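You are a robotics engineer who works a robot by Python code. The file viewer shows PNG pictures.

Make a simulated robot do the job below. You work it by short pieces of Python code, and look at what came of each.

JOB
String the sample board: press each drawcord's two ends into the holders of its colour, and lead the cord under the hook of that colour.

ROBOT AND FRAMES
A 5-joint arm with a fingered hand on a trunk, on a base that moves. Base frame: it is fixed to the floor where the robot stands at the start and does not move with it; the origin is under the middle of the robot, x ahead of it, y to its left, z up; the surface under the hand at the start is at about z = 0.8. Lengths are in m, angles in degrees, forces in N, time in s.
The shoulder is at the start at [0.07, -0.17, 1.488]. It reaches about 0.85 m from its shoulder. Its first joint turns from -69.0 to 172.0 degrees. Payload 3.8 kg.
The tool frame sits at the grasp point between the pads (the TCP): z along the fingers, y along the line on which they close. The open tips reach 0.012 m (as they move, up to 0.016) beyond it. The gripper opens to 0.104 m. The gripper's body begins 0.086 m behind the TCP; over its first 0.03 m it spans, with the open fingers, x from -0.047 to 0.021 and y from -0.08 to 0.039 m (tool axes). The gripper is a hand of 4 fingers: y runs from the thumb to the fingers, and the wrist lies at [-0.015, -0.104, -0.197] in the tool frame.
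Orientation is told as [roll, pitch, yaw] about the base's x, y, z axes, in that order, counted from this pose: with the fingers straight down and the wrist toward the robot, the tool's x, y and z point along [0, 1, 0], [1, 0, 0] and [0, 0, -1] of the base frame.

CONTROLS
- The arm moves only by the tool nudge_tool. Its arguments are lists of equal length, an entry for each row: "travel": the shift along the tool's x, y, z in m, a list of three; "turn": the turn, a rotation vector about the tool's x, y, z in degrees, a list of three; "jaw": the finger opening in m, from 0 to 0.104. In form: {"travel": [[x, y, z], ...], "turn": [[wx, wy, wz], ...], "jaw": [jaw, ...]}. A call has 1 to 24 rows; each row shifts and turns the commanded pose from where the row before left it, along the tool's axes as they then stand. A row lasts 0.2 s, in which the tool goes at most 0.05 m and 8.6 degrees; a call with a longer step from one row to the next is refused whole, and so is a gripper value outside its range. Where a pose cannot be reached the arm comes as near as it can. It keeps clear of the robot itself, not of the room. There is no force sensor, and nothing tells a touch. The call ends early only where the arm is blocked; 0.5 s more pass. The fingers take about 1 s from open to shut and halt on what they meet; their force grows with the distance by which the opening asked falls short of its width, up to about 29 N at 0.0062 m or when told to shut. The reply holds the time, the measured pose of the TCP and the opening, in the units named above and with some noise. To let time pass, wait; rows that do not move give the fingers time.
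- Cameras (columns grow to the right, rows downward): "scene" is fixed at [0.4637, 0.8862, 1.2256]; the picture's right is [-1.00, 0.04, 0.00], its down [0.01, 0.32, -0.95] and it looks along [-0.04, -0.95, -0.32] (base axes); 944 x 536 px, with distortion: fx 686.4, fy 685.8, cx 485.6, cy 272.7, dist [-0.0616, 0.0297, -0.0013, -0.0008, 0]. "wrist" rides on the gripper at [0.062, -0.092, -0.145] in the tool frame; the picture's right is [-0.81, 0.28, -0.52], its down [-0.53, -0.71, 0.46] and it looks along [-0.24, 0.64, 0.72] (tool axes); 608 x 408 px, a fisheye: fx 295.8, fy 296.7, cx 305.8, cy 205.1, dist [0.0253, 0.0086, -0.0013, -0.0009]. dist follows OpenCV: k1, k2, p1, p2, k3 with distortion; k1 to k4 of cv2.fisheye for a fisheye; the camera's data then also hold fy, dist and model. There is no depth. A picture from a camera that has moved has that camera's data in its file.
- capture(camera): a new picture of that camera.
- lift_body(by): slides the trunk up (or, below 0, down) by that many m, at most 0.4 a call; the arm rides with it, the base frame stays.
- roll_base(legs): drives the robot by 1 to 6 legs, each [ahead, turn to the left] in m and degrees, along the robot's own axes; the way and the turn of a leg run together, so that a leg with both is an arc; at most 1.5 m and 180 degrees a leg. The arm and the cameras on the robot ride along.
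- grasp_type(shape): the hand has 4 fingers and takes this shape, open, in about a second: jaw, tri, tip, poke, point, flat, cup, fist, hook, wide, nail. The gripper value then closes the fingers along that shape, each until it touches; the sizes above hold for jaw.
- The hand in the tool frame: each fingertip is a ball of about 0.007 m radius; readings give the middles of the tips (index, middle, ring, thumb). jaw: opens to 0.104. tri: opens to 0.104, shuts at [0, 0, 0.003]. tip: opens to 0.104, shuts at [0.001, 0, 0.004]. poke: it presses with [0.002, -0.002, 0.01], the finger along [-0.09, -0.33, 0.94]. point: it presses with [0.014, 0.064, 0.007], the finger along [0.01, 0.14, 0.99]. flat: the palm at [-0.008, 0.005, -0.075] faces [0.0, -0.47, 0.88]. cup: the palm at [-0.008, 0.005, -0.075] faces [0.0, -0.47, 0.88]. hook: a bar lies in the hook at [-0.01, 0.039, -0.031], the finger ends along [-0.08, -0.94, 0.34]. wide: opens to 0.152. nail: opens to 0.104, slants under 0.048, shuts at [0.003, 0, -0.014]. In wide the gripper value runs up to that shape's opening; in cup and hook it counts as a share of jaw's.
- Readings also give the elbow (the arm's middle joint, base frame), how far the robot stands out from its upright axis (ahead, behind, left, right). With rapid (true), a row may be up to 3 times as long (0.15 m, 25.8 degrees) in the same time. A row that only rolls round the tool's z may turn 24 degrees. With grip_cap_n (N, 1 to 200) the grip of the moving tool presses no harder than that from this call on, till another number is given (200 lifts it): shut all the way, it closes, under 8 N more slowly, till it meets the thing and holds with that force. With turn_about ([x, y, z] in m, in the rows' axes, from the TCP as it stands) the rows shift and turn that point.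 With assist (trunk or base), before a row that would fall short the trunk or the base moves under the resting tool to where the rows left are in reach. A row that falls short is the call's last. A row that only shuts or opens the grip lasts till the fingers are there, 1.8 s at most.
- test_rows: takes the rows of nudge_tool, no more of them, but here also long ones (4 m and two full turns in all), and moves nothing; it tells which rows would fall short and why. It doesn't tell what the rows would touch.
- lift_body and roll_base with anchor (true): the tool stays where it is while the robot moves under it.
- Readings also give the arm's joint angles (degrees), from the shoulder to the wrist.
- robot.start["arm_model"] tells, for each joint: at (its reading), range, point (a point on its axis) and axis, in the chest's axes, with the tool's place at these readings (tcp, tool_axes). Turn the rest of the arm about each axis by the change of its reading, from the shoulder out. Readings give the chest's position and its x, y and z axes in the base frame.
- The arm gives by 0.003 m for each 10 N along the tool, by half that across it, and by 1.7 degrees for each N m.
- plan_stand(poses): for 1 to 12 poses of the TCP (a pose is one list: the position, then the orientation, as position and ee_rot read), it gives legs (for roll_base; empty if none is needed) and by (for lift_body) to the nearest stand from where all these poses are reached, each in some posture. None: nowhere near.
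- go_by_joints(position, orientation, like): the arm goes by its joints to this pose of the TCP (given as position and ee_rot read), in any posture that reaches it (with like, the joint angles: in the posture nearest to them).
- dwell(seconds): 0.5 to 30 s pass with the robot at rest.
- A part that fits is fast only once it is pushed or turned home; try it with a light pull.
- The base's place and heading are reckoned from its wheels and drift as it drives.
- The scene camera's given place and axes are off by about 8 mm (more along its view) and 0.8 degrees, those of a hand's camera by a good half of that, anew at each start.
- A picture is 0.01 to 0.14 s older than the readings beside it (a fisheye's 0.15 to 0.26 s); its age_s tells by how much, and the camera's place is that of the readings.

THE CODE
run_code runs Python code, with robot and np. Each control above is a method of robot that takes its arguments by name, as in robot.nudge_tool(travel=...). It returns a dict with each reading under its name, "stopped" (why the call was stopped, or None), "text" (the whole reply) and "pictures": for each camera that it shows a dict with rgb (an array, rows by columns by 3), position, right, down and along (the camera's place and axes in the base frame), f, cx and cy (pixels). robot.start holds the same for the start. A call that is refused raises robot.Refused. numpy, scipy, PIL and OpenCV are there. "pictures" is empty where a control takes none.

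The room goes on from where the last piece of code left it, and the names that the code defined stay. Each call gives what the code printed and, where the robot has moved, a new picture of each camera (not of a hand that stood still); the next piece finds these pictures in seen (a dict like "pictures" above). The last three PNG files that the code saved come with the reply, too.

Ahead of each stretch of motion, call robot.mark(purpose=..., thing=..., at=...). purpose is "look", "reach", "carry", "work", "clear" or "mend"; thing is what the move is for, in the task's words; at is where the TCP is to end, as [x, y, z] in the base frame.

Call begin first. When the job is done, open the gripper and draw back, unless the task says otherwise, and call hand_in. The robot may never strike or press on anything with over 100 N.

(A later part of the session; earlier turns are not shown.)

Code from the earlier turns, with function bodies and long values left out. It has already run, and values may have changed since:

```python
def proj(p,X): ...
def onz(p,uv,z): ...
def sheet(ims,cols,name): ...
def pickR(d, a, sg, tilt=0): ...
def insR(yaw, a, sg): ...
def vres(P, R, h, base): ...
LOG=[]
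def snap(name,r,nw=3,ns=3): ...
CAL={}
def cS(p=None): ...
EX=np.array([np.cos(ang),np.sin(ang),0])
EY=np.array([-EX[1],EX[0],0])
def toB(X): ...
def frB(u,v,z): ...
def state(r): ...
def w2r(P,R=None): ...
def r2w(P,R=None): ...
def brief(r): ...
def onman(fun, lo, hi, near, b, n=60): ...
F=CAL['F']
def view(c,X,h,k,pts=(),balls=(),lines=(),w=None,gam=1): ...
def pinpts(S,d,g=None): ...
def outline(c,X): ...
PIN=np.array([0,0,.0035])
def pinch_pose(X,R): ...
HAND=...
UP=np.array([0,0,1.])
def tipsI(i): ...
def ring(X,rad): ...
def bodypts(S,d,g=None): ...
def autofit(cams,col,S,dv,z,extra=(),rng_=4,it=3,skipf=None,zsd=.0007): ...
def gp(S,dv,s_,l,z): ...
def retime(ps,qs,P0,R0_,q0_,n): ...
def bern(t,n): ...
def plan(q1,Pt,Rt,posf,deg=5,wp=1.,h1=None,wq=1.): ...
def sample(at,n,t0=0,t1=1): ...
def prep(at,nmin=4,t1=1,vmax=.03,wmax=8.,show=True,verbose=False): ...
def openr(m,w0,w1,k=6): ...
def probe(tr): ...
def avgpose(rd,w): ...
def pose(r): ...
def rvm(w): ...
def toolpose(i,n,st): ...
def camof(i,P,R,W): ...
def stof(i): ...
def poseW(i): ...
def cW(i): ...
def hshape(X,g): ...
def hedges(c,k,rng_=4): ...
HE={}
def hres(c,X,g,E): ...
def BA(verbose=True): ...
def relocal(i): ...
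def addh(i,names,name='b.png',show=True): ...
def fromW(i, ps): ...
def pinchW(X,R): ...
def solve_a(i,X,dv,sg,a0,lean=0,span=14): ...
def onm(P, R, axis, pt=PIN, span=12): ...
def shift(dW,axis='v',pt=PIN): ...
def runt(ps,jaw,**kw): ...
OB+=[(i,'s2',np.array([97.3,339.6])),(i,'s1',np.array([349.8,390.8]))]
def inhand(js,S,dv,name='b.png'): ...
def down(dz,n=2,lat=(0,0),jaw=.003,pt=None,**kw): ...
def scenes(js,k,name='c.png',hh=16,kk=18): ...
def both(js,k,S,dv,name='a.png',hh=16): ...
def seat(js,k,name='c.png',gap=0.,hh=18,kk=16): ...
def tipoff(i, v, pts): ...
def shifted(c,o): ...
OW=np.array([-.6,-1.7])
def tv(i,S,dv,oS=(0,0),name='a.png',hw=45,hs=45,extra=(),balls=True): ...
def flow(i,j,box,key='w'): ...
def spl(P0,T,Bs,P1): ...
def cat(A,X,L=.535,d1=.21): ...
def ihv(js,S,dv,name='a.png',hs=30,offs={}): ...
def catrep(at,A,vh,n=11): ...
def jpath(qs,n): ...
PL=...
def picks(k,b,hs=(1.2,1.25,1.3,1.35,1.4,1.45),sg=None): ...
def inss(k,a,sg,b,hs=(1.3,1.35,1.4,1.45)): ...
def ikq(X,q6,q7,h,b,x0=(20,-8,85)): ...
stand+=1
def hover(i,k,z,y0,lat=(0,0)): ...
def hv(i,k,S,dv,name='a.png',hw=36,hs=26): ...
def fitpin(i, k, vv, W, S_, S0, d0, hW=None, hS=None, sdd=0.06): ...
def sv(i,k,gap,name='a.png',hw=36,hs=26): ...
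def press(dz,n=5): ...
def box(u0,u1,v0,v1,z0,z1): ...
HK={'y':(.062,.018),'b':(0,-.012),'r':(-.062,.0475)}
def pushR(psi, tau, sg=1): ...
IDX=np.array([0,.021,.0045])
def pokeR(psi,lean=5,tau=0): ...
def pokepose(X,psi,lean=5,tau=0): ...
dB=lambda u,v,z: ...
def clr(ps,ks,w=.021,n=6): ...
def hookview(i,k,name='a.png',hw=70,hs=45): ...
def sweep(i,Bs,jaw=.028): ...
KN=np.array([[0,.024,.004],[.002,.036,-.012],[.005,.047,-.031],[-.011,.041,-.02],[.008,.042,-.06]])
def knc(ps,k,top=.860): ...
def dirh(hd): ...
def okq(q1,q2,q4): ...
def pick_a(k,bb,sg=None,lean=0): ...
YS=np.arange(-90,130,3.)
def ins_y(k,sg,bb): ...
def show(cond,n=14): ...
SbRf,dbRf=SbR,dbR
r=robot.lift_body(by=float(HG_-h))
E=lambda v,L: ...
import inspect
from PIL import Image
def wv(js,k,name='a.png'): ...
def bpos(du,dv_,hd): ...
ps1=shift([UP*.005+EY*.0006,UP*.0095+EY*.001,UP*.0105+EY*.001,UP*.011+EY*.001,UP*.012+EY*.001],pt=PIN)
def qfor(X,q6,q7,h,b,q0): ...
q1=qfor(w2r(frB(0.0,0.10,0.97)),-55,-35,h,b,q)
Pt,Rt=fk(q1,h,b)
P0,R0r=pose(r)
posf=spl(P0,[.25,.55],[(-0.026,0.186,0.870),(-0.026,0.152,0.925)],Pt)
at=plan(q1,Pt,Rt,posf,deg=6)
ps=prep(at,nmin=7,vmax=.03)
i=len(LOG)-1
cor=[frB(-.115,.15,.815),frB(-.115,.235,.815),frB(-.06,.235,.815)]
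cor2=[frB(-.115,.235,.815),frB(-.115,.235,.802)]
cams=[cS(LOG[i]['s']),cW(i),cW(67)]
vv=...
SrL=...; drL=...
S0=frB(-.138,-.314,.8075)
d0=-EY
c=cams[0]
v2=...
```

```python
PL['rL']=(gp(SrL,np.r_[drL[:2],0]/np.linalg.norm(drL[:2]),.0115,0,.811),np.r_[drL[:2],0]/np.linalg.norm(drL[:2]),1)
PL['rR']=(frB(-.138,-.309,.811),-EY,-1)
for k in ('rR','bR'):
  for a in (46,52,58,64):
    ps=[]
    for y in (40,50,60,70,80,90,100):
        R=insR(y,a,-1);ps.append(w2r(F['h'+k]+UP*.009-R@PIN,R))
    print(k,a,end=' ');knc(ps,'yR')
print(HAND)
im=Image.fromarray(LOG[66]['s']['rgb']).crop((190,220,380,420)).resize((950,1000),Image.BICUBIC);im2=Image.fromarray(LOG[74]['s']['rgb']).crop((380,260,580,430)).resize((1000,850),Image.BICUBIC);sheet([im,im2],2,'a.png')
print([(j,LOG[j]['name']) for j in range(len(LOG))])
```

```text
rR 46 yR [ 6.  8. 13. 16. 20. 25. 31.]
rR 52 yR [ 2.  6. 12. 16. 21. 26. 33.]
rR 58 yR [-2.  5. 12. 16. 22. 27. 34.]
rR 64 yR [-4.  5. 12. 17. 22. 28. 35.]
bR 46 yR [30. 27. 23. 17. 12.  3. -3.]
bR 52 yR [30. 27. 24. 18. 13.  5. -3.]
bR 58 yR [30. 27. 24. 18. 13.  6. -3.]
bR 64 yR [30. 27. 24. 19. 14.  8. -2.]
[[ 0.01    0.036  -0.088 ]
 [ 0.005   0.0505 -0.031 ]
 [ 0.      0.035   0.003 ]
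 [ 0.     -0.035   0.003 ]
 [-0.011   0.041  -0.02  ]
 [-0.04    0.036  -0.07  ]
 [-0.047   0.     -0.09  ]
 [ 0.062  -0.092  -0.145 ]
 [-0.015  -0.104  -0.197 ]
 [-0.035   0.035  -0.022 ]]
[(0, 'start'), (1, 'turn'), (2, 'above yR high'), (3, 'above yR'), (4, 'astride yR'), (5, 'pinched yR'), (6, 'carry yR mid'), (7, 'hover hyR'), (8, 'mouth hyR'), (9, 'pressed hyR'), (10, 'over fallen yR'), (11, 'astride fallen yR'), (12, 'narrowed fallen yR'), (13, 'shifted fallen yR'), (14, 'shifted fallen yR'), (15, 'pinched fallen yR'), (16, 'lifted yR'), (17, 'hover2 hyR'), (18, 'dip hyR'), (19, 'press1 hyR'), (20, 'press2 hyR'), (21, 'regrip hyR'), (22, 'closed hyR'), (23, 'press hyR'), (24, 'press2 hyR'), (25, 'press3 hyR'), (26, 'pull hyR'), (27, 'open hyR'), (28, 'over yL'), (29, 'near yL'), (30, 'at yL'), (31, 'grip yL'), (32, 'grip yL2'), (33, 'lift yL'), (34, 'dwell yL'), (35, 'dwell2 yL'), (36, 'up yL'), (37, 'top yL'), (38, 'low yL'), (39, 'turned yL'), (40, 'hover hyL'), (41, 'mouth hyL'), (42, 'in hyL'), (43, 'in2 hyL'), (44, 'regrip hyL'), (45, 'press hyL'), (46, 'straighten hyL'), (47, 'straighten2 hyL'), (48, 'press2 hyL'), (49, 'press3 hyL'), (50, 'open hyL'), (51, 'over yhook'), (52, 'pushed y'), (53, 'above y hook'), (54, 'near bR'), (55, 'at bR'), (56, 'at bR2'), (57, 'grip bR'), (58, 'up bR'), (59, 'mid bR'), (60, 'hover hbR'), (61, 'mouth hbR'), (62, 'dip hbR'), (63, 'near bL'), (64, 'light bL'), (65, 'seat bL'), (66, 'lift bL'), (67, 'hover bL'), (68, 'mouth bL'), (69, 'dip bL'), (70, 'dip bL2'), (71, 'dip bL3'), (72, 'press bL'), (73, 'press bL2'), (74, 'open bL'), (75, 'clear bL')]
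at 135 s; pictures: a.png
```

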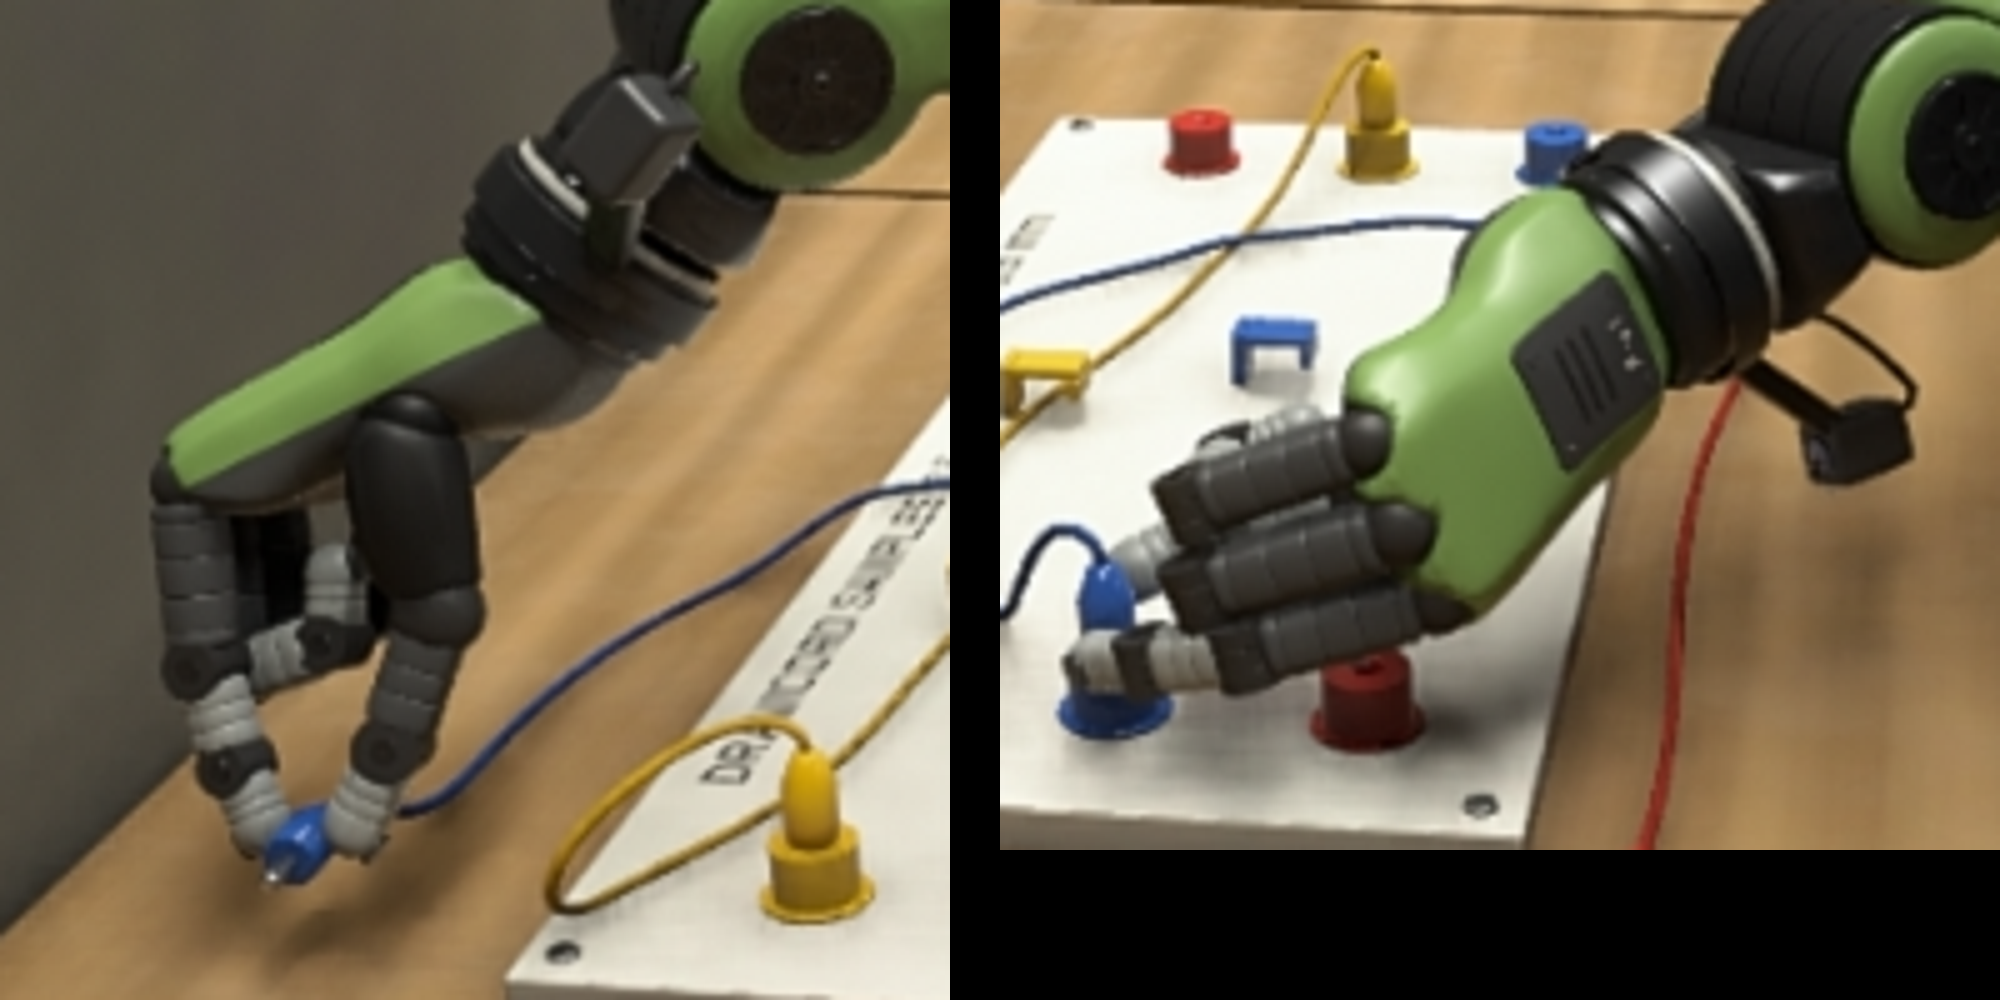

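```python
HH2=np.arange(1.15,1.46,.025);AS=np.arange(46,70,2.)
RP={k:np.array([pickR(PL[k][1],a,PL[k][2]) for a in AS]) for k in ('f','rR','rL')}
def okm(e,q1,q2,q4):return (e[:,:-1]*e[:,1:]<=0)&(okq(q1,q2,q4)&(q4>35)&(q2<72)&(q1>-42)&(q4<130))[:,:-1]
def pk(k,bb):
    e,q1,q2,q4,q6,ez=vres(w2r(PL[k][0]-RP[k]@PIN)[None] if False else (PL[k][0]-RP[k]@PIN)[None],RP[k][None],HH2[:,None]+0*AS,bb);return [(round(HH2[a_],3),AS[b_]+1) for a_,b_ in zip(*np.nonzero(okm(e,q1,q2,q4)))]
RI2={sg:np.array([insR(y,57,sg) for y in YS]) for sg in (1,-1)}
def iy(k,sg,bb):
    e,q1,q2,q4,q6,ez=vres(F['h'+k]+UP*.015,RI2[sg][None],HH2[:,None]+0*YS,bb);return [(round(HH2[a_],3),YS[b_]+1.5) for a_,b_ in zip(*np.nonzero(okm(e,q1,q2,q4)))]
res2=[]
for du in np.arange(-.26,.01,.02):
  for dv_ in np.arange(-.16,.2,.02):
    for hd in range(10,56,5):
        bb=bpos(du,dv_,hd)
        o=dict(f=[x for x in pk('f',bb) if x[1]>=50],rL=[x for x in pk('rL',bb) if x[1]>=50])
        o['rR']=pk('rR',bb);o['ibR']=[x for x in iy('bR',-1,bb) if x[1]<=82];o['irR']=[x for x in iy('rR',-1,bb) if x[1]>=62];o['irL']=iy('rL',1,bb)
        res2.append((du,dv_,hd,o))
L=[x for x in res2 if all(x[3].values())];print(len(L))
for x in L[:40]:print(round(x[0],2),round(x[1],2),x[2],{k:(v[0],v[-1]) and '%.2f:%d..%.2f:%d'%(v[0]+v[-1]) for k,v in x[3].items()})
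```

```text
41
-0.26 -0.14 50 {'f': '1.25:51..1.45:67', 'rL': '1.25:53..1.27:51', 'rR': '1.30:49..1.40:67', 'ibR': '1.15:1..1.38:76', 'irR': '1.20:67..1.23:64', 'irL': '1.23:-10..1.35:-7'}
-0.26 -0.14 55 {'f': '1.27:51..1.45:67', 'rL': '1.23:61..1.30:51', 'rR': '1.32:47..1.40:61', 'ibR': '1.20:1..1.20:1', 'irR': '1.20:76..1.25:67', 'irL': '1.23:-10..1.35:-7'}
-0.26 -0.12 50 {'f': '1.27:53..1.45:67', 'rL': '1.25:55..1.30:51', 'rR': '1.30:47..1.40:65', 'ibR': '1.18:4..1.38:73', 'irR': '1.20:70..1.23:64', 'irL': '1.25:-10..1.35:-7'}
-0.26 -0.1 50 {'f': '1.27:51..1.45:65', 'rL': '1.25:59..1.35:51', 'rR': '1.32:49..1.40:65', 'ibR': '1.18:-4..1.35:79', 'irR': '1.20:70..1.23:67', 'irL': '1.25:-10..1.38:-10'}
-0.26 -0.1 55 {'f': '1.30:53..1.45:67', 'rL': '1.25:67..1.35:53', 'rR': '1.35:47..1.43:67', 'ibR': '1.23:-4..1.23:-4', 'irR': '1.20:73..1.20:73', 'irL': '1.23:-13..1.38:-7'}
-0.26 -0.08 50 {'f': '1.27:51..1.45:65', 'rL': '1.25:63..1.38:53', 'rR': '1.32:47..1.40:63', 'ibR': '1.20:-1..1.35:76', 'irR': '1.20:70..1.23:67', 'irL': '1.25:-13..1.38:-10'}
-0.26 -0.06 50 {'f': '1.27:51..1.45:65', 'rL': '1.25:67..1.40:55', 'rR': '1.35:51..1.43:67', 'ibR': '1.20:-13..1.20:-13', 'irR': '1.20:70..1.23:64', 'irL': '1.25:-13..1.40:-10'}
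-0.26 -0.04 45 {'f': '1.27:51..1.45:63', 'rL': '1.25:65..1.40:57', 'rR': '1.32:49..1.40:65', 'ibR': '1.18:-10..1.32:76', 'irR': '1.20:64..1.20:64', 'irL': '1.25:-13..1.40:-10'}
-0.26 -0.04 50 {'f': '1.27:51..1.45:65', 'rL': '1.30:67..1.40:57', 'rR': '1.35:49..1.43:67', 'ibR': '1.23:-7..1.23:-7', 'irR': '1.20:67..1.23:64', 'irL': '1.25:-13..1.40:-10'}
-0.24 -0.14 55 {'f': '1.27:51..1.43:67', 'rL': '1.25:53..1.25:53', 'rR': '1.32:47..1.40:65', 'ibR': '1.20:4..1.20:4', 'irR': '1.20:82..1.27:70', 'irL': '1.25:-7..1.38:-4'}
-0.24 -0.12 50 {'f': '1.25:51..1.43:67', 'rL': '1.25:51..1.25:51', 'rR': '1.30:47..1.40:67', 'ibR': '1.18:4..1.38:79', 'irR': '1.20:76..1.27:64', 'irL': '1.25:-10..1.38:-7'}
-0.24 -0.1 45 {'f': '1.25:53..1.45:67', 'rL': '1.25:51..1.27:51', 'rR': '1.27:47..1.38:65', 'ibR': '1.15:7..1.40:70', 'irR': '1.20:67..1.23:64', 'irL': '1.25:-10..1.38:-7'}
-0.24 -0.08 45 {'f': '1.25:51..1.45:67', 'rL': '1.25:55..1.32:51', 'rR': '1.30:49..1.38:63', 'ibR': '1.15:-1..1.38:73', 'irR': '1.20:70..1.23:64', 'irL': '1.25:-10..1.38:-10'}
-0.24 -0.08 50 {'f': '1.27:53..1.45:67', 'rL': '1.25:59..1.32:53', 'rR': '1.32:47..1.40:65', 'ibR': '1.20:-1..1.20:-1', 'irR': '1.20:76..1.27:64', 'irL': '1.25:-10..1.40:-7'}
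-0.24 -0.06 45 {'f': '1.25:51..1.45:65', 'rL': '1.25:59..1.40:51', 'rR': '1.30:47..1.40:67', 'ibR': '1.18:1..1.38:73', 'irR': '1.20:70..1.23:64', 'irL': '1.25:-13..1.40:-10'}
-0.24 -0.04 45 {'f': '1.27:53..1.45:65', 'rL': '1.25:63..1.40:53', 'rR': '1.32:51..1.40:67', 'ibR': '1.32:79..1.38:70', 'irR': '1.20:70..1.23:64', 'irL': '1.27:-13..1.40:-10'}
-0.24 -0.04 50 {'f': '1.30:57..1.45:67', 'rL': '1.25:67..1.40:53', 'rR': '1.35:51..1.40:65', 'ibR': '1.23:-7..1.23:-7', 'irR': '1.20:73..1.20:73', 'irL': '1.25:-13..1.43:-7'}
-0.24 -0.02 45 {'f': '1.27:53..1.45:65', 'rL': '1.27:63..1.43:55', 'rR': '1.32:49..1.40:67', 'ibR': '1.20:-7..1.32:79', 'irR': '1.20:70..1.23:64', 'irL': '1.25:-13..1.43:-10'}
-0.24 0.06 40 {'f': '1.32:59..1.45:61', 'rL': '1.35:67..1.45:63', 'rR': '1.32:49..1.40:65', 'ibR': '1.20:-22..1.30:73', 'irR': '1.18:64..1.18:64', 'irL': '1.27:-16..1.43:-13'}
-0.22 -0.08 50 {'f': '1.27:53..1.40:67', 'rL': '1.27:53..1.27:53', 'rR': '1.32:49..1.38:61', 'ibR': '1.20:1..1.20:1', 'irR': '1.20:82..1.27:70', 'irL': '1.25:-10..1.40:-7'}
-0.22 -0.06 40 {'f': '1.23:51..1.45:67', 'rL': '1.27:51..1.30:51', 'rR': '1.27:49..1.35:63', 'ibR': '1.32:79..1.40:67', 'irR': '1.20:67..1.20:67', 'irL': '1.27:-10..1.40:-10'}
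-0.22 -0.06 45 {'f': '1.25:51..1.45:67', 'rL': '1.27:53..1.30:51', 'rR': '1.30:47..1.38:65', 'ibR': '1.18:1..1.38:76', 'irR': '1.20:76..1.27:64', 'irL': '1.27:-10..1.40:-7'}
-0.22 -0.04 40 {'f': '1.25:53..1.45:67', 'rL': '1.27:55..1.40:51', 'rR': '1.27:47..1.38:67', 'ibR': '1.15:1..1.40:67', 'irR': '1.20:67..1.23:64', 'irL': '1.27:-13..1.40:-10'}
-0.22 -0.04 45 {'f': '1.25:51..1.45:67', 'rL': '1.27:57..1.38:51', 'rR': '1.32:51..1.38:65', 'ibR': '1.35:79..1.35:79', 'irR': '1.20:76..1.27:64', 'irL': '1.27:-10..1.43:-7'}
-0.22 -0.02 40 {'f': '1.25:51..1.45:65', 'rL': '1.27:57..1.43:53', 'rR': '1.30:49..1.38:65', 'ibR': '1.32:79..1.38:70', 'irR': '1.20:67..1.23:64', 'irL': '1.27:-13..1.43:-10'}
-0.22 -0.02 45 {'f': '1.30:59..1.45:67', 'rL': '1.27:61..1.43:51', 'rR': '1.32:49..1.38:63', 'ibR': '1.20:-4..1.35:79', 'irR': '1.20:76..1.27:64', 'irL': '1.27:-10..1.43:-10'}
-0.22 -0.0 40 {'f': '1.25:51..1.45:65', 'rL': '1.27:61..1.43:55', 'rR': '1.30:49..1.38:65', 'ibR': '1.18:-4..1.38:70', 'irR': '1.20:67..1.23:64', 'irL': '1.27:-13..1.43:-10'}
-0.22 0.02 40 {'f': '1.27:57..1.45:65', 'rL': '1.27:63..1.45:57', 'rR': '1.30:47..1.38:65', 'ibR': '1.32:76..1.38:67', 'irR': '1.20:67..1.23:64', 'irL': '1.27:-13..1.43:-13'}
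-0.22 0.04 40 {'f': '1.30:61..1.45:65', 'rL': '1.27:67..1.45:59', 'rR': '1.32:51..1.38:65', 'ibR': '1.20:-13..1.35:70', 'irR': '1.20:67..1.20:67', 'irL': '1.27:-16..1.45:-13'}
-0.2 -0.04 40 {'f': '1.23:51..1.45:67', 'rL': '1.27:51..1.27:51', 'rR': '1.27:47..1.35:65', 'ibR': '1.15:1..1.40:70', 'irR': '1.23:70..1.25:67', 'irL': '1.27:-10..1.43:-10'}
-0.2 -0.04 45 {'f': '1.25:53..1.40:67', 'rL': '1.27:53..1.30:51', 'rR': '1.30:47..1.32:53', 'ibR': '1.38:79..1.38:79', 'irR': '1.20:82..1.30:64', 'irL': '1.27:-10..1.43:-7'}
-0.2 -0.02 35 {'f': '1.23:51..1.45:67', 'rL': '1.27:53..1.43:51', 'rR': '1.25:47..1.35:65', 'ibR': '1.30:79..1.43:61', 'irR': '1.20:64..1.20:64', 'irL': '1.27:-13..1.43:-10'}
-0.2 -0.02 40 {'f': '1.23:51..1.45:67', 'rL': '1.27:53..1.38:51', 'rR': '1.30:51..1.35:63', 'ibR': '1.35:79..1.40:70', 'irR': '1.23:70..1.25:67', 'irL': '1.27:-10..1.43:-10'}
-0.2 -0.0 35 {'f': '1.23:51..1.45:65', 'rL': '1.27:55..1.43:53', 'rR': '1.27:49..1.35:65', 'ibR': '1.30:79..1.40:64', 'irR': '1.20:64..1.20:64', 'irL': '1.27:-13..1.43:-13'}
-0.2 -0.0 40 {'f': '1.27:57..1.45:67', 'rL': '1.27:57..1.43:51', 'rR': '1.30:49..1.32:55', 'ibR': '1.18:-4..1.40:67', 'irR': '1.20:73..1.25:67', 'irL': '1.27:-13..1.45:-10'}
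-0.2 0.02 35 {'f': '1.23:51..1.45:65', 'rL': '1.30:57..1.45:55', 'rR': '1.27:47..1.35:63', 'ibR': '1.15:-4..1.40:64', 'irR': '1.20:64..1.20:64', 'irL': '1.27:-13..1.45:-13'}
-0.2 0.04 35 {'f': '1.27:57..1.45:65', 'rL': '1.30:61..1.45:57', 'rR': '1.30:51..1.35:63', 'ibR': '1.30:79..1.40:61', 'irR': '1.20:64..1.20:64', 'irL': '1.30:-16..1.45:-13'}
-0.18 -0.0 35 {'f': '1.23:51..1.45:67', 'rL': '1.30:53..1.43:51', 'rR': '1.27:51..1.32:61', 'ibR': '1.32:79..1.43:64', 'irR': '1.20:73..1.25:64', 'irL': '1.30:-13..1.45:-10'}
-0.16 -0.0 30 {'f': '1.20:51..1.45:67', 'rL': '1.40:51..1.45:51', 'rR': '1.23:47..1.32:67', 'ibR': '1.30:79..1.45:58', 'irR': '1.20:67..1.20:67', 'irL': '1.30:-13..1.45:-13'}
-0.16 0.02 30 {'f': '1.20:51..1.45:67', 'rL': '1.30:53..1.45:53', 'rR': '1.25:49..1.30:59', 'ibR': '1.30:79..1.43:61', 'irR': '1.20:67..1.20:67', 'irL': '1.30:-13..1.45:-13'}
at 135 s; pictures: none, as the robot has not moved
```

```python
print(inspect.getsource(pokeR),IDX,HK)
bb=bpos(-.185,0,36)
for k in ['f','rR','rL']: print('   ',k,picks(k,bb,hs=(1.2,1.225,1.25,1.275,1.3,1.35,1.4)))
for k,sg in [('bR',-1),('rR',-1),('rL',1)]: print('   ins',k,inss(k,53,sg,bb,hs=(1.2,1.25,1.3,1.35,1.4)))
for k,X in (('b',frB(-.02,.016,.8225)),('r',frB(-.085,.075,.8225)),('r',frB(-.085,.025,.8225))):
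  for hh in (1.25,1.3,1.35,1.4):
    PS=np.arange(-180,180,3.);pp=[pokepose(X,p) for p in PS];e,q1,q2,q4,q6,ez=vres(np.array([p[0] for p in pp]),np.array([p[1] for p in pp]),np.full(len(PS),hh),bb)
    print(k,hh,[(int(PS[n]),int(q1[n]),int(q2[n]),int(q4[n]),int(q6[n])) for n in range(len(PS)-1) if e[n]*e[n+1]<=0])
print({k:v for k,v in r.items() if k not in('text','pictures','_pose')})
```

```text
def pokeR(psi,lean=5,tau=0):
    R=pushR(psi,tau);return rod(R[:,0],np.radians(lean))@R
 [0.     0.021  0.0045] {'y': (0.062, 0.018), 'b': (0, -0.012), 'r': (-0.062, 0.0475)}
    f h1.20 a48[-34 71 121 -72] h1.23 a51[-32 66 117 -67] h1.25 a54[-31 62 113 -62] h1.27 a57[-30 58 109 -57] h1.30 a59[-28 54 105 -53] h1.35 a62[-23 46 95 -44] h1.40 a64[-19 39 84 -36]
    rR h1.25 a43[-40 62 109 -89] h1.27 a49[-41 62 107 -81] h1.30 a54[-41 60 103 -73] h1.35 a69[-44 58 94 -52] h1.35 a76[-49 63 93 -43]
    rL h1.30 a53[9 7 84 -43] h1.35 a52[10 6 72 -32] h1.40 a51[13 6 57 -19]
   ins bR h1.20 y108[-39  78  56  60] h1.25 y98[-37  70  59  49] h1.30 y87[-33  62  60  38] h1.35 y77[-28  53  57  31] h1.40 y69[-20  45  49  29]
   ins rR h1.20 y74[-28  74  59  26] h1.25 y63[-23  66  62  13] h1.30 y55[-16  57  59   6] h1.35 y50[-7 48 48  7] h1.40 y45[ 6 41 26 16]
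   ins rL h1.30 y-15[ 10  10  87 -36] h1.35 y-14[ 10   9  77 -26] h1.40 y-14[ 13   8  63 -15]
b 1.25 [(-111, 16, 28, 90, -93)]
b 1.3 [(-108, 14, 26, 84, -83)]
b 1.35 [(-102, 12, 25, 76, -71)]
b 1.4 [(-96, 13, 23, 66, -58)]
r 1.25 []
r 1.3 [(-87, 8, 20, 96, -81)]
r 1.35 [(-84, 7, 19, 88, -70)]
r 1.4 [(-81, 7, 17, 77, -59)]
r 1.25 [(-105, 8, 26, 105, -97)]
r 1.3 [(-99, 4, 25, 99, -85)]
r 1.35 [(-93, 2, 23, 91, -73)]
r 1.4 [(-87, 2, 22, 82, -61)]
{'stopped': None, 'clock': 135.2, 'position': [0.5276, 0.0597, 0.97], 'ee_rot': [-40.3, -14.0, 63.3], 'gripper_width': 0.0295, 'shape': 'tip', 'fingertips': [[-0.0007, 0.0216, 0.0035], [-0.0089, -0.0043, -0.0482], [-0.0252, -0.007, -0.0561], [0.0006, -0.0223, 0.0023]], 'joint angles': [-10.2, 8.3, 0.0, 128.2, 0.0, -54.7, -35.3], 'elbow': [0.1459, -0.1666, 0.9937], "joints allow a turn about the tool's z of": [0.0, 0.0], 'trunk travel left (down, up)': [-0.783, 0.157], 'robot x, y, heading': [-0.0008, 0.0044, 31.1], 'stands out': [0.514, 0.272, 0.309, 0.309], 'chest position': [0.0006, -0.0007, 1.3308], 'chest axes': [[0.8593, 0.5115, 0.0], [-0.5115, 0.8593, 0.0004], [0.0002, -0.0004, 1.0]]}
at 135 s; pictures: none, as the robot has not moved
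```

```python
robot.mark(purpose='mend',thing='blue drawcord, right end (fallen on the board)',at=[float(x) for x in PL['f'][0]])
r=robot.roll_base(legs=[[0,-40.2],[-.185,0],[0,45.3]]);brief(r);print(r['robot x, y, heading'],r['stopped'],state(r))
stand+=1
snap('stand3',r,4,4);i=len(LOG)-1
print(CAL.keys(),CAL.get('st'))
```

```text
t 140.8 stopped None P [0.3355 0.1393 0.97  ] B [-0.204   0.1459  0.97  ] e [-40.4, -14.1, 69.1] w 0.0295 q [-10.    8.4 128.  -54.7 -35.3] h 1.3307
[-0.183, 0.0274, 36.7] None (array([-10. ,   8.4, 128. , -54.7, -35.3]), 1.3307, (-0.1847, 0.0268, np.float64(36.57080442974988)))
dict_keys(['S', 'W', 'zh', 'zs', 'F', 'st', 'n', 'eb', 'bd', 'sc', 'hg']) [[-0.     -0.     -0.    ]
 [-0.0024 -0.0012  0.0041]
 [-0.0016 -0.002   0.0076]]
at 141 s; pictures: scene, wrist
```

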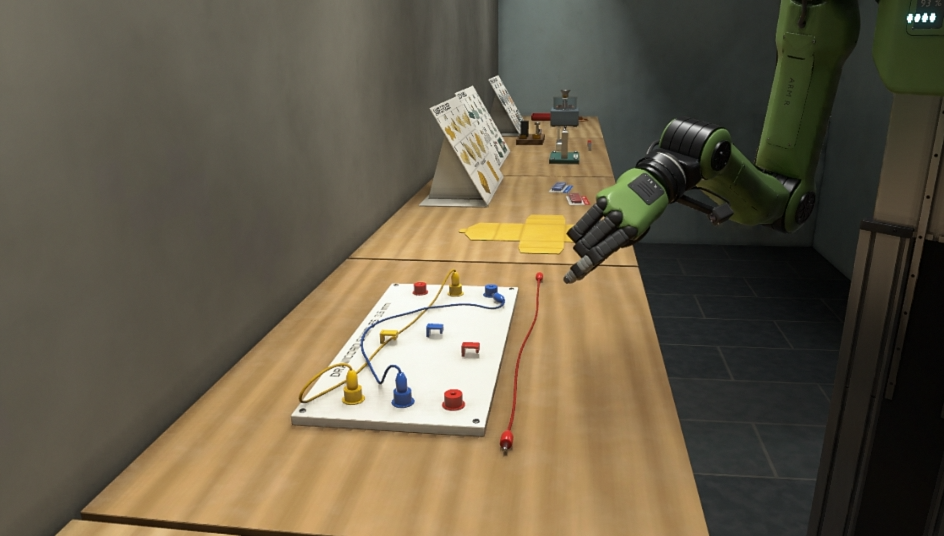

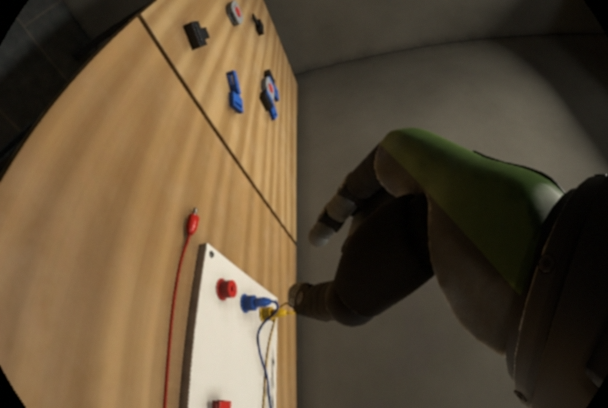

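```python
addh(i,['hrL'],'b.png')
c=cW(i);cs_=cS(LOG[i]['s'])
vv=[view(c,F['hrL'],50,9,gam=.8,pts=[F[k] for k in ('s1','s2','s3','s4')],lines=[outline(c,bodypts(SrL,drL))]),view(cs_,tipsI(i)[0],25,18,gam=.7,balls=[(t,.007) for t in tipsI(i)[[0,3]]])]
sheet(vv,2,'a.png');print({k:toB(F[k]) for k in ('s1','s2','s3','s4')})
```

```text
76 n [ 0.  -0.   0.5  0.  -0.3 -0. ] {'hrL': 32}
{'s1': array([ 0.1137, -0.2241,  0.8149]), 's2': array([-0.0939, -0.224 ,  0.8149]), 's3': array([0.1145, 0.2235, 0.8149]), 's4': array([-0.0935,  0.2227,  0.8149])}
at 141 s; pictures: b.png, a.png
```

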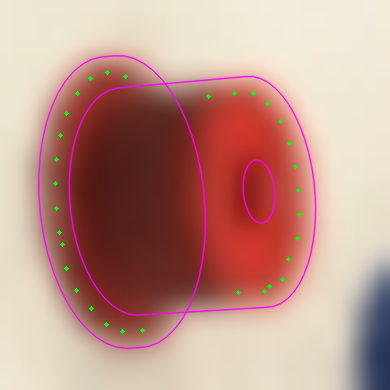

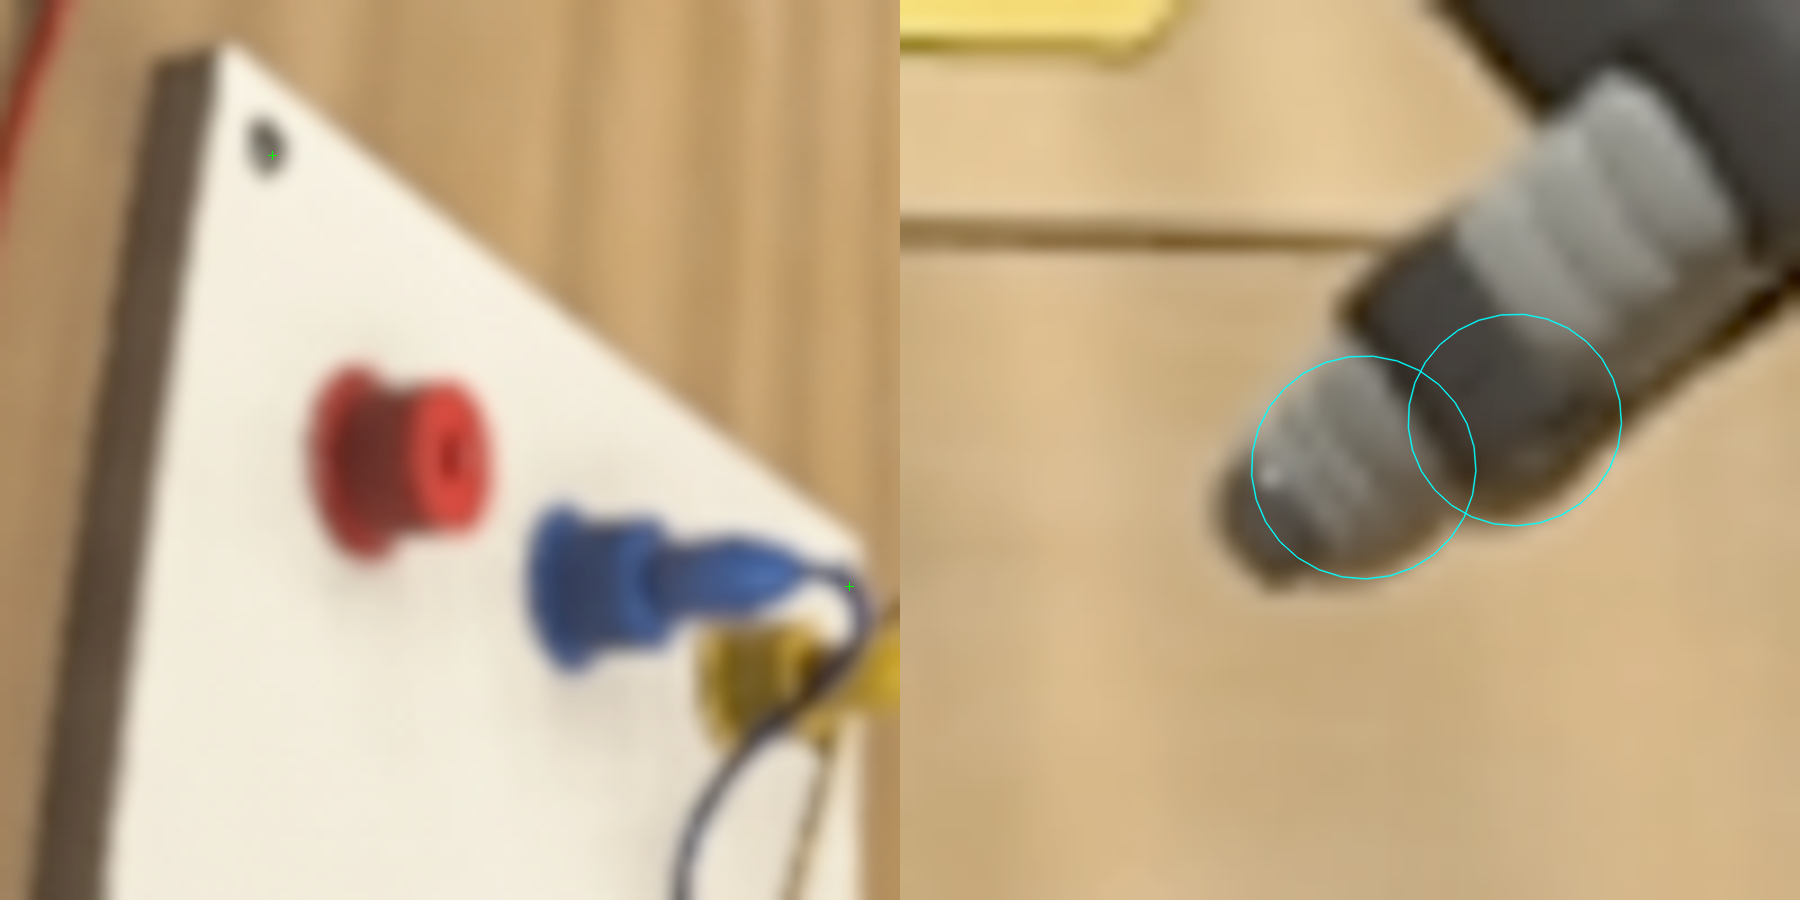

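```python
OB.append((i,'s4',vv[0].inv(267,147)));BA(False);print(CAL['st'])
q,h,b=state(r);P0,R0r=pose(r)
SbRf=SbRf+EX*.0018-EY*.001
dbh=np.r_[dbRf[:2],0]/np.linalg.norm(dbRf[:2])
Xp=gp(SbRf,dbh,.0115,0,.8217+.0037)
H1=1.245
o=onman(lambda a:(*pinch_pose(Xp+UP*.018,pickR(dbh,a,-1)),H1),42,70,54,b);a_,Ph,Rh,q1=o;print(a_,q1)
Pt=Ph+UP*(h-H1);Rt=Rh
posf=spl(P0,[.5],[(-0.15,0.0,0.975)],Pt)
at=plan(q1,Pt,Rt,posf,deg=5,wp=.3)
for t in np.linspace(0,1,9):
    P,R,qq=at(t);Pw,Rw=r2w(P,R);print(round(t,2),toB(Pw).round(3),qq.round(),'cam',toB(Pw+Rw@[.062,-.092,-.145]).round(3))
ps=prep(at,nmin=8,vmax=.04)
```

```text
[[-0.     -0.     -0.    ]
 [-0.002  -0.0016  0.0049]
 [-0.0024 -0.0028  0.0077]
 [-0.0019 -0.0019  0.007 ]]
51.21932686696563 [-31.7644  66.2513 117.3957 -67.9237  42.8315]
0.0 [-0.205  0.146  0.97 ] [-10.   8. 128. -55. -35.] cam [-0.364  0.069  1.016]
0.12 [-0.192  0.109  0.975] [-12.  17. 131. -59. -26.] cam [-0.353  0.042  1.027]
0.25 [-0.178  0.073  0.977] [-14.  26. 132. -62. -16.] cam [-0.342  0.018  1.036]
0.38 [-0.165  0.037  0.978] [-16.  35. 133. -65.  -7.] cam [-0.331 -0.004  1.041]
0.5 [-0.15   0.     0.974] [-18.  43. 132. -68.   3.] cam [-0.318 -0.023  1.042]
0.62 [-0.134 -0.037  0.967] [-22.  51. 130. -69.  12.] cam [-0.302 -0.04   1.039]
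0.75 [-0.117 -0.074  0.958] [-25.  57. 127. -70.  22.] cam [-0.284 -0.057  1.031]
0.88 [-0.1   -0.113  0.946] [-28.  62. 123. -70.  32.] cam [-0.263 -0.075  1.02 ]
1.0 [-0.083 -0.151  0.932] [-32.  66. 117. -68.  43.] cam [-0.24  -0.094  1.006]
rows 11 (np.float64(0.039), np.float64(6.11)) q range [-32.  11. 117. -70. -32.] [-10.  66. 133. -56.  43.]
max u [-0.092 -0.056 -0.054 -0.11  -0.052 -0.062 -0.095 -0.24  -0.233 -0.047] 
min z [0.994 0.953 0.929 0.929 0.954 1.011 1.031 1.006 1.095 0.971]
at 141 s; pictures: scene, wrist
```

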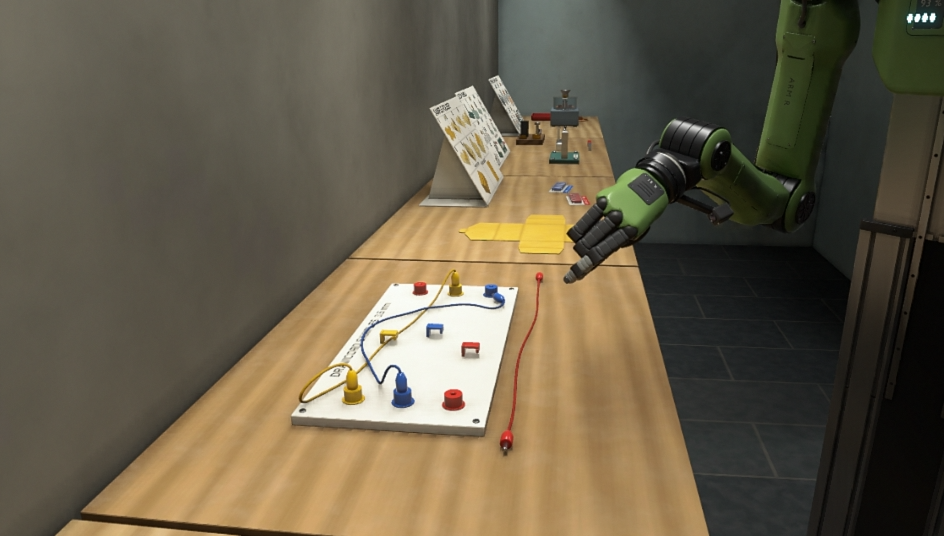

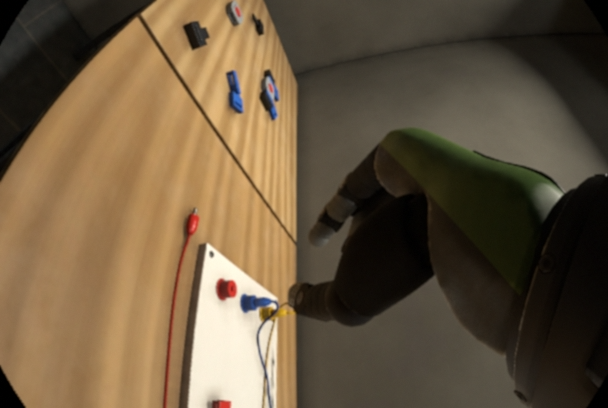

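```python
runt(ps,.028)
snap('over f bR',r,4,4);i=len(LOG)-1
addh(i,['hbR','hrR'],'b.png')
cams=[cW(i),cS(LOG[i]['s'])]
vv=[view(c,SbRf,h_,450//h_,gam=.8,lines=[outline(c,bodypts(SbRf,dbRf)),outline(c,pinpts(SbRf,dbRf))],pts=[F['s2']]) for c,h_ in zip(cams,(45,22))]
sheet(vv,2,'a.png')
```

```text
t 143.9 stopped None P [ 0.4065 -0.1738  0.9326] B [-0.0817 -0.1507  0.9326] e [-38.8, -0.2, 27.0] w 0.0295 q [-31.9  66.7 117.5 -67.8  43.2] h 1.3307
["joints allow a turn about the tool's z of: [0.0, 0.0]"]
  err mm [1.3 0.  0.8] deg [ 0.09 -0.15  0.15]
77 n [-1.5 -0.5 -0.6 -0.2  0.2 -2.2] {'hbR': 43, 'hrR': 25}
at 144 s; pictures: scene, wrist, b.png, a.png
```

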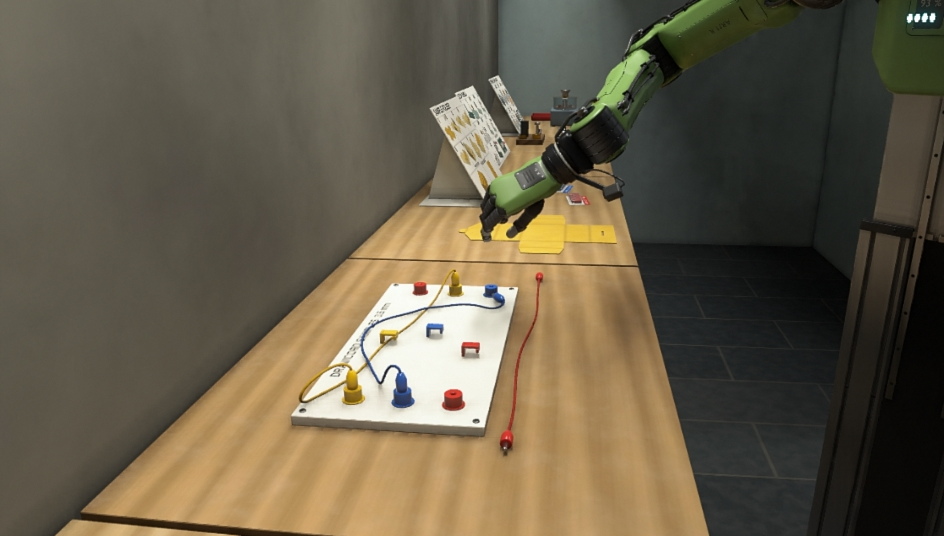

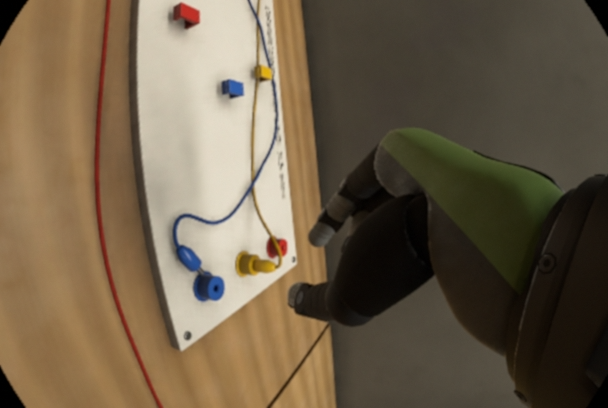

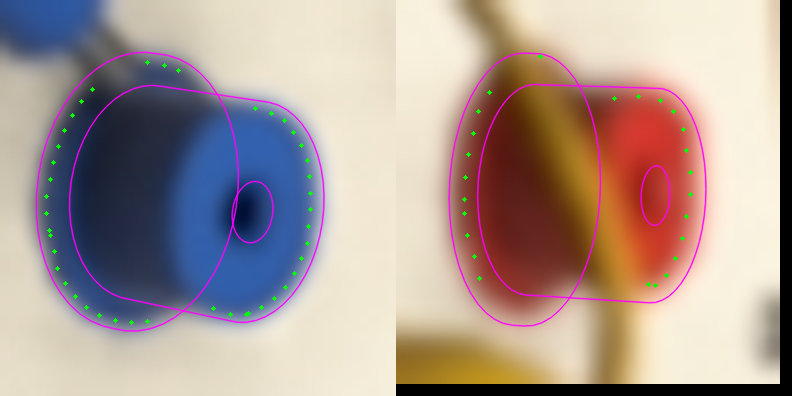

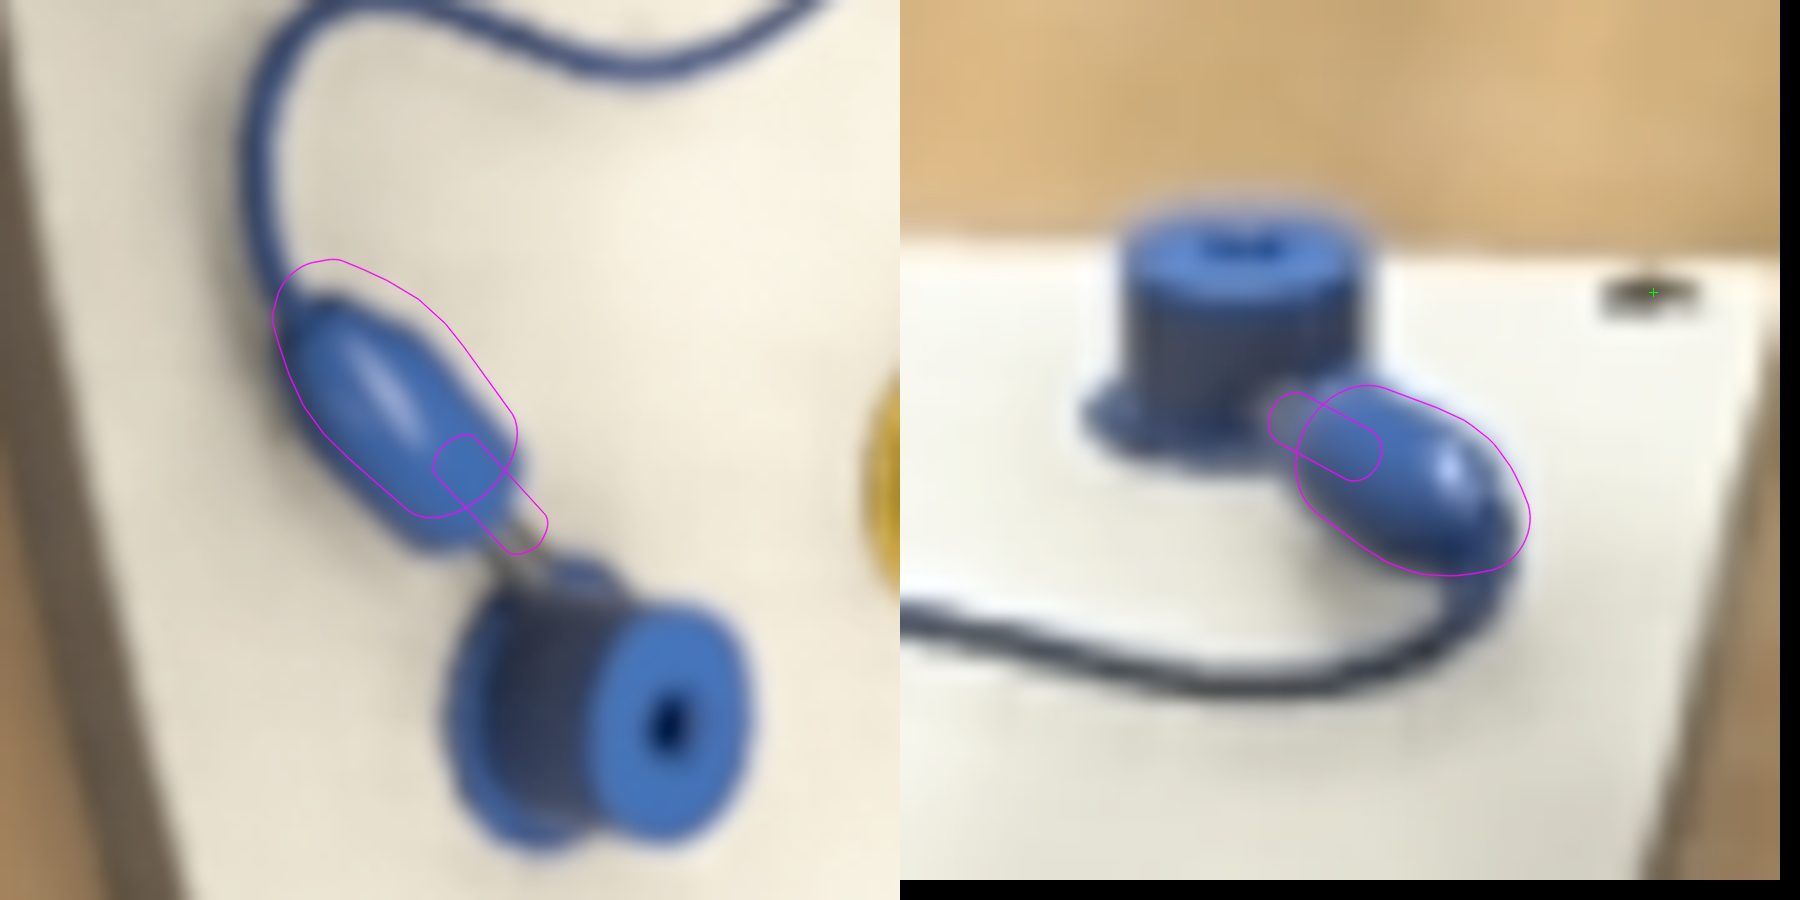

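```python
HE.pop((i,'hrR'),None)
OB.append((i,'hbR',vv[0].inv(668,724)))
c=cW(i)
def darkc(c,X,h=6):
    u=np.round(proj(c,X)).astype(int);g=c['rgb'][u[1]-h:u[1]+h+1,u[0]-h:u[0]+h+1].astype(float).mean(2);w=np.clip(np.percentile(g,60)-g-25,0,None);yy,xx=np.mgrid[-h:h+1,-h:h+1];return u+np.array([(w*xx).sum(),(w*yy).sum()])/w.sum()
for k,hh in (('s2',6),('s1',3)):
    u=darkc(c,F[k],hh);print(k,u,proj(c,F[k]));OB.append((i,k,u))
BA(False);print(CAL['st'],CAL['n'][i]*1e3)
cams=[cW(i),cS(LOG[i]['s'])]
SbRf,dbRf=autofit(cams,'b',SbRf-EY*.003,dbRf,.8215,extra=[(cams[0],'tip',vv[0].inv(530,580))],skipf=lambda c,p:c['model']!='fisheye' and p[0]<proj(c,SbRf)[0]+2 and p[1]<proj(c,SbRf)[1]+1.5)
vv=[view(c,SbRf,h_,450//h_,gam=.8,lines=[outline(c,bodypts(SbRf,dbRf)),outline(c,pinpts(SbRf,dbRf)),ring(F['hbR'],.003)],pts=[F['s2']]) for c,h_ in zip(cams,(45,22))]
sheet(vv,2,'a.png')
```

```text
s2 [187.5264 335.3936] [187.6354 335.3145]
s1 [294.2565 258.9885] [293.6039 259.8414]
[[-0.     -0.     -0.    ]
 [-0.002  -0.0016  0.0048]
 [-0.0025 -0.0028  0.0076]
 [-0.0026  0.0008  0.0009]] [ 0.0853 -0.2063 -0.0133  0.0333  0.6655 -0.3888]
S [-0.0745 -0.1654  0.821 ] mid z 0.821 heading -66.0 pitch 0.4 cost 21.1
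S [-0.0744 -0.1656  0.8211] mid z 0.8212 heading -65.6 pitch -0.8 cost 17.1
S [-0.0744 -0.1655  0.8211] mid z 0.8212 heading -65.7 pitch -0.7 cost 16.5
at 144 s; pictures: a.png
```

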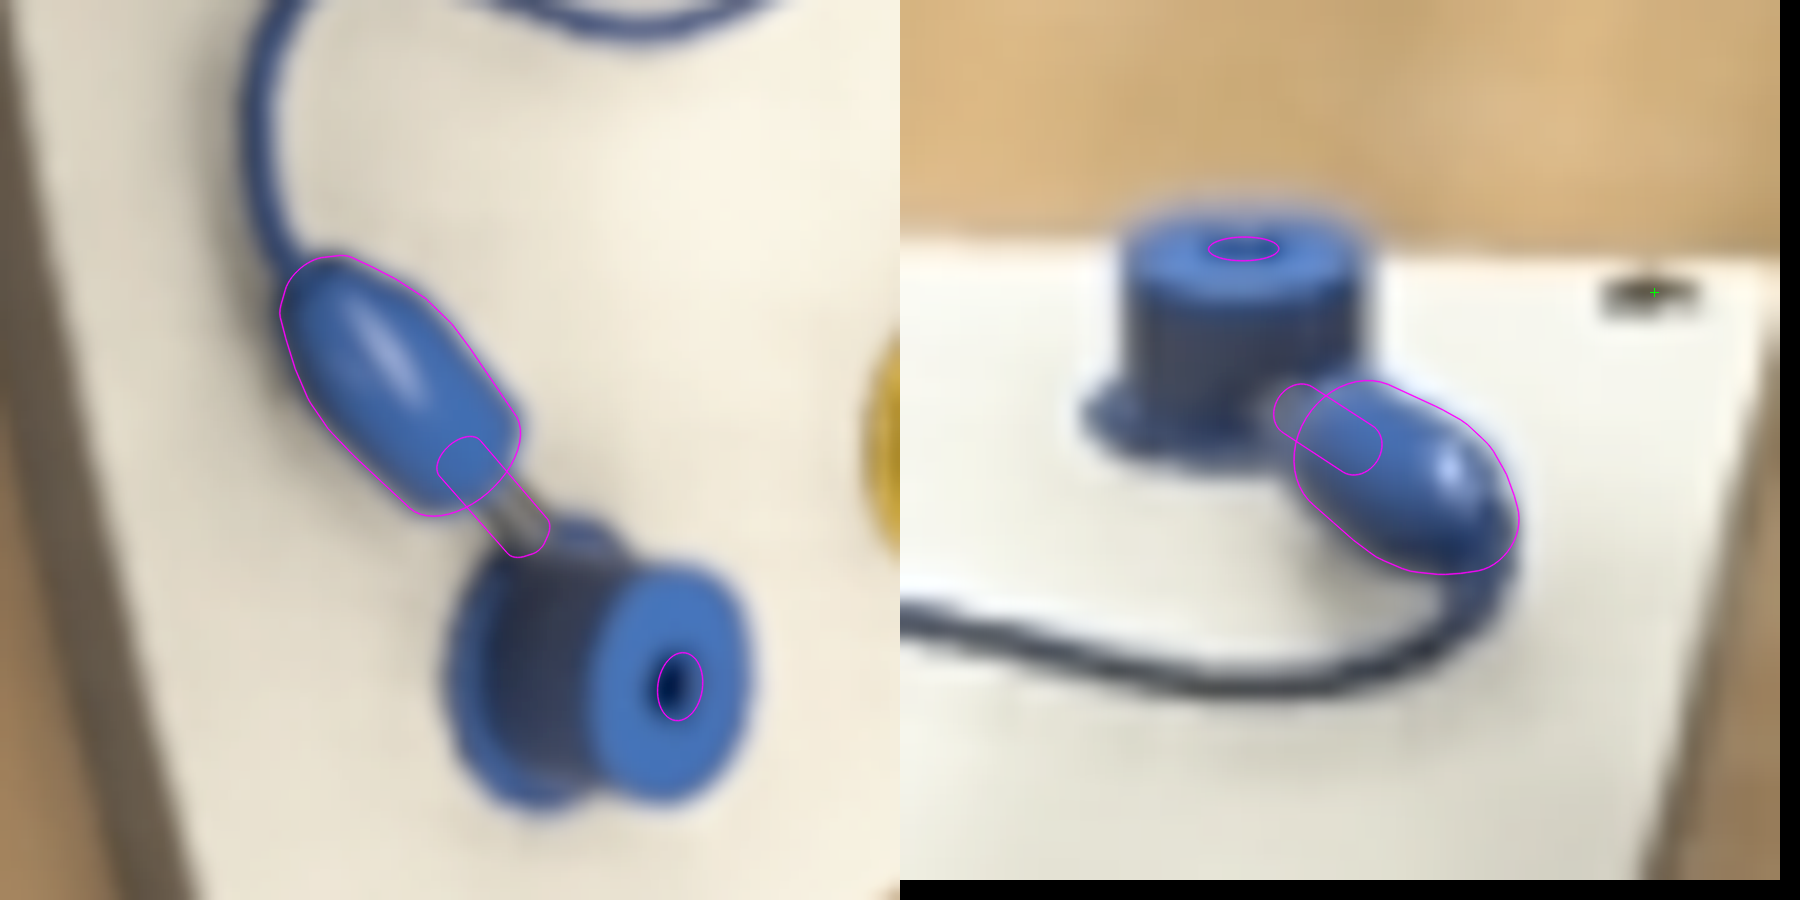

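```python
r=robot.lift_body(by=-.086);brief(r)
snap('near f bR',r,4,4);i=len(LOG)-1
addh(i,['hbR'],'b.png')
print(OW)
vv=tv(i,SbRf,dbRf,hw=45,hs=30)
```

```text
t 145.5 stopped None P [ 0.4056 -0.1738  0.8476] B [-0.0844 -0.151   0.8476] e [-38.7, 0.0, 26.9] w 0.0295 q [-31.6  66.  117.3 -67.6  42.5] h 1.2478
78 n [ 0.5  1.  -0.2  0.  -0.   0.1] {'hbR': 22}
[-0.6 -1.7]
at 145 s; pictures: scene, wrist, b.png, a.png
```

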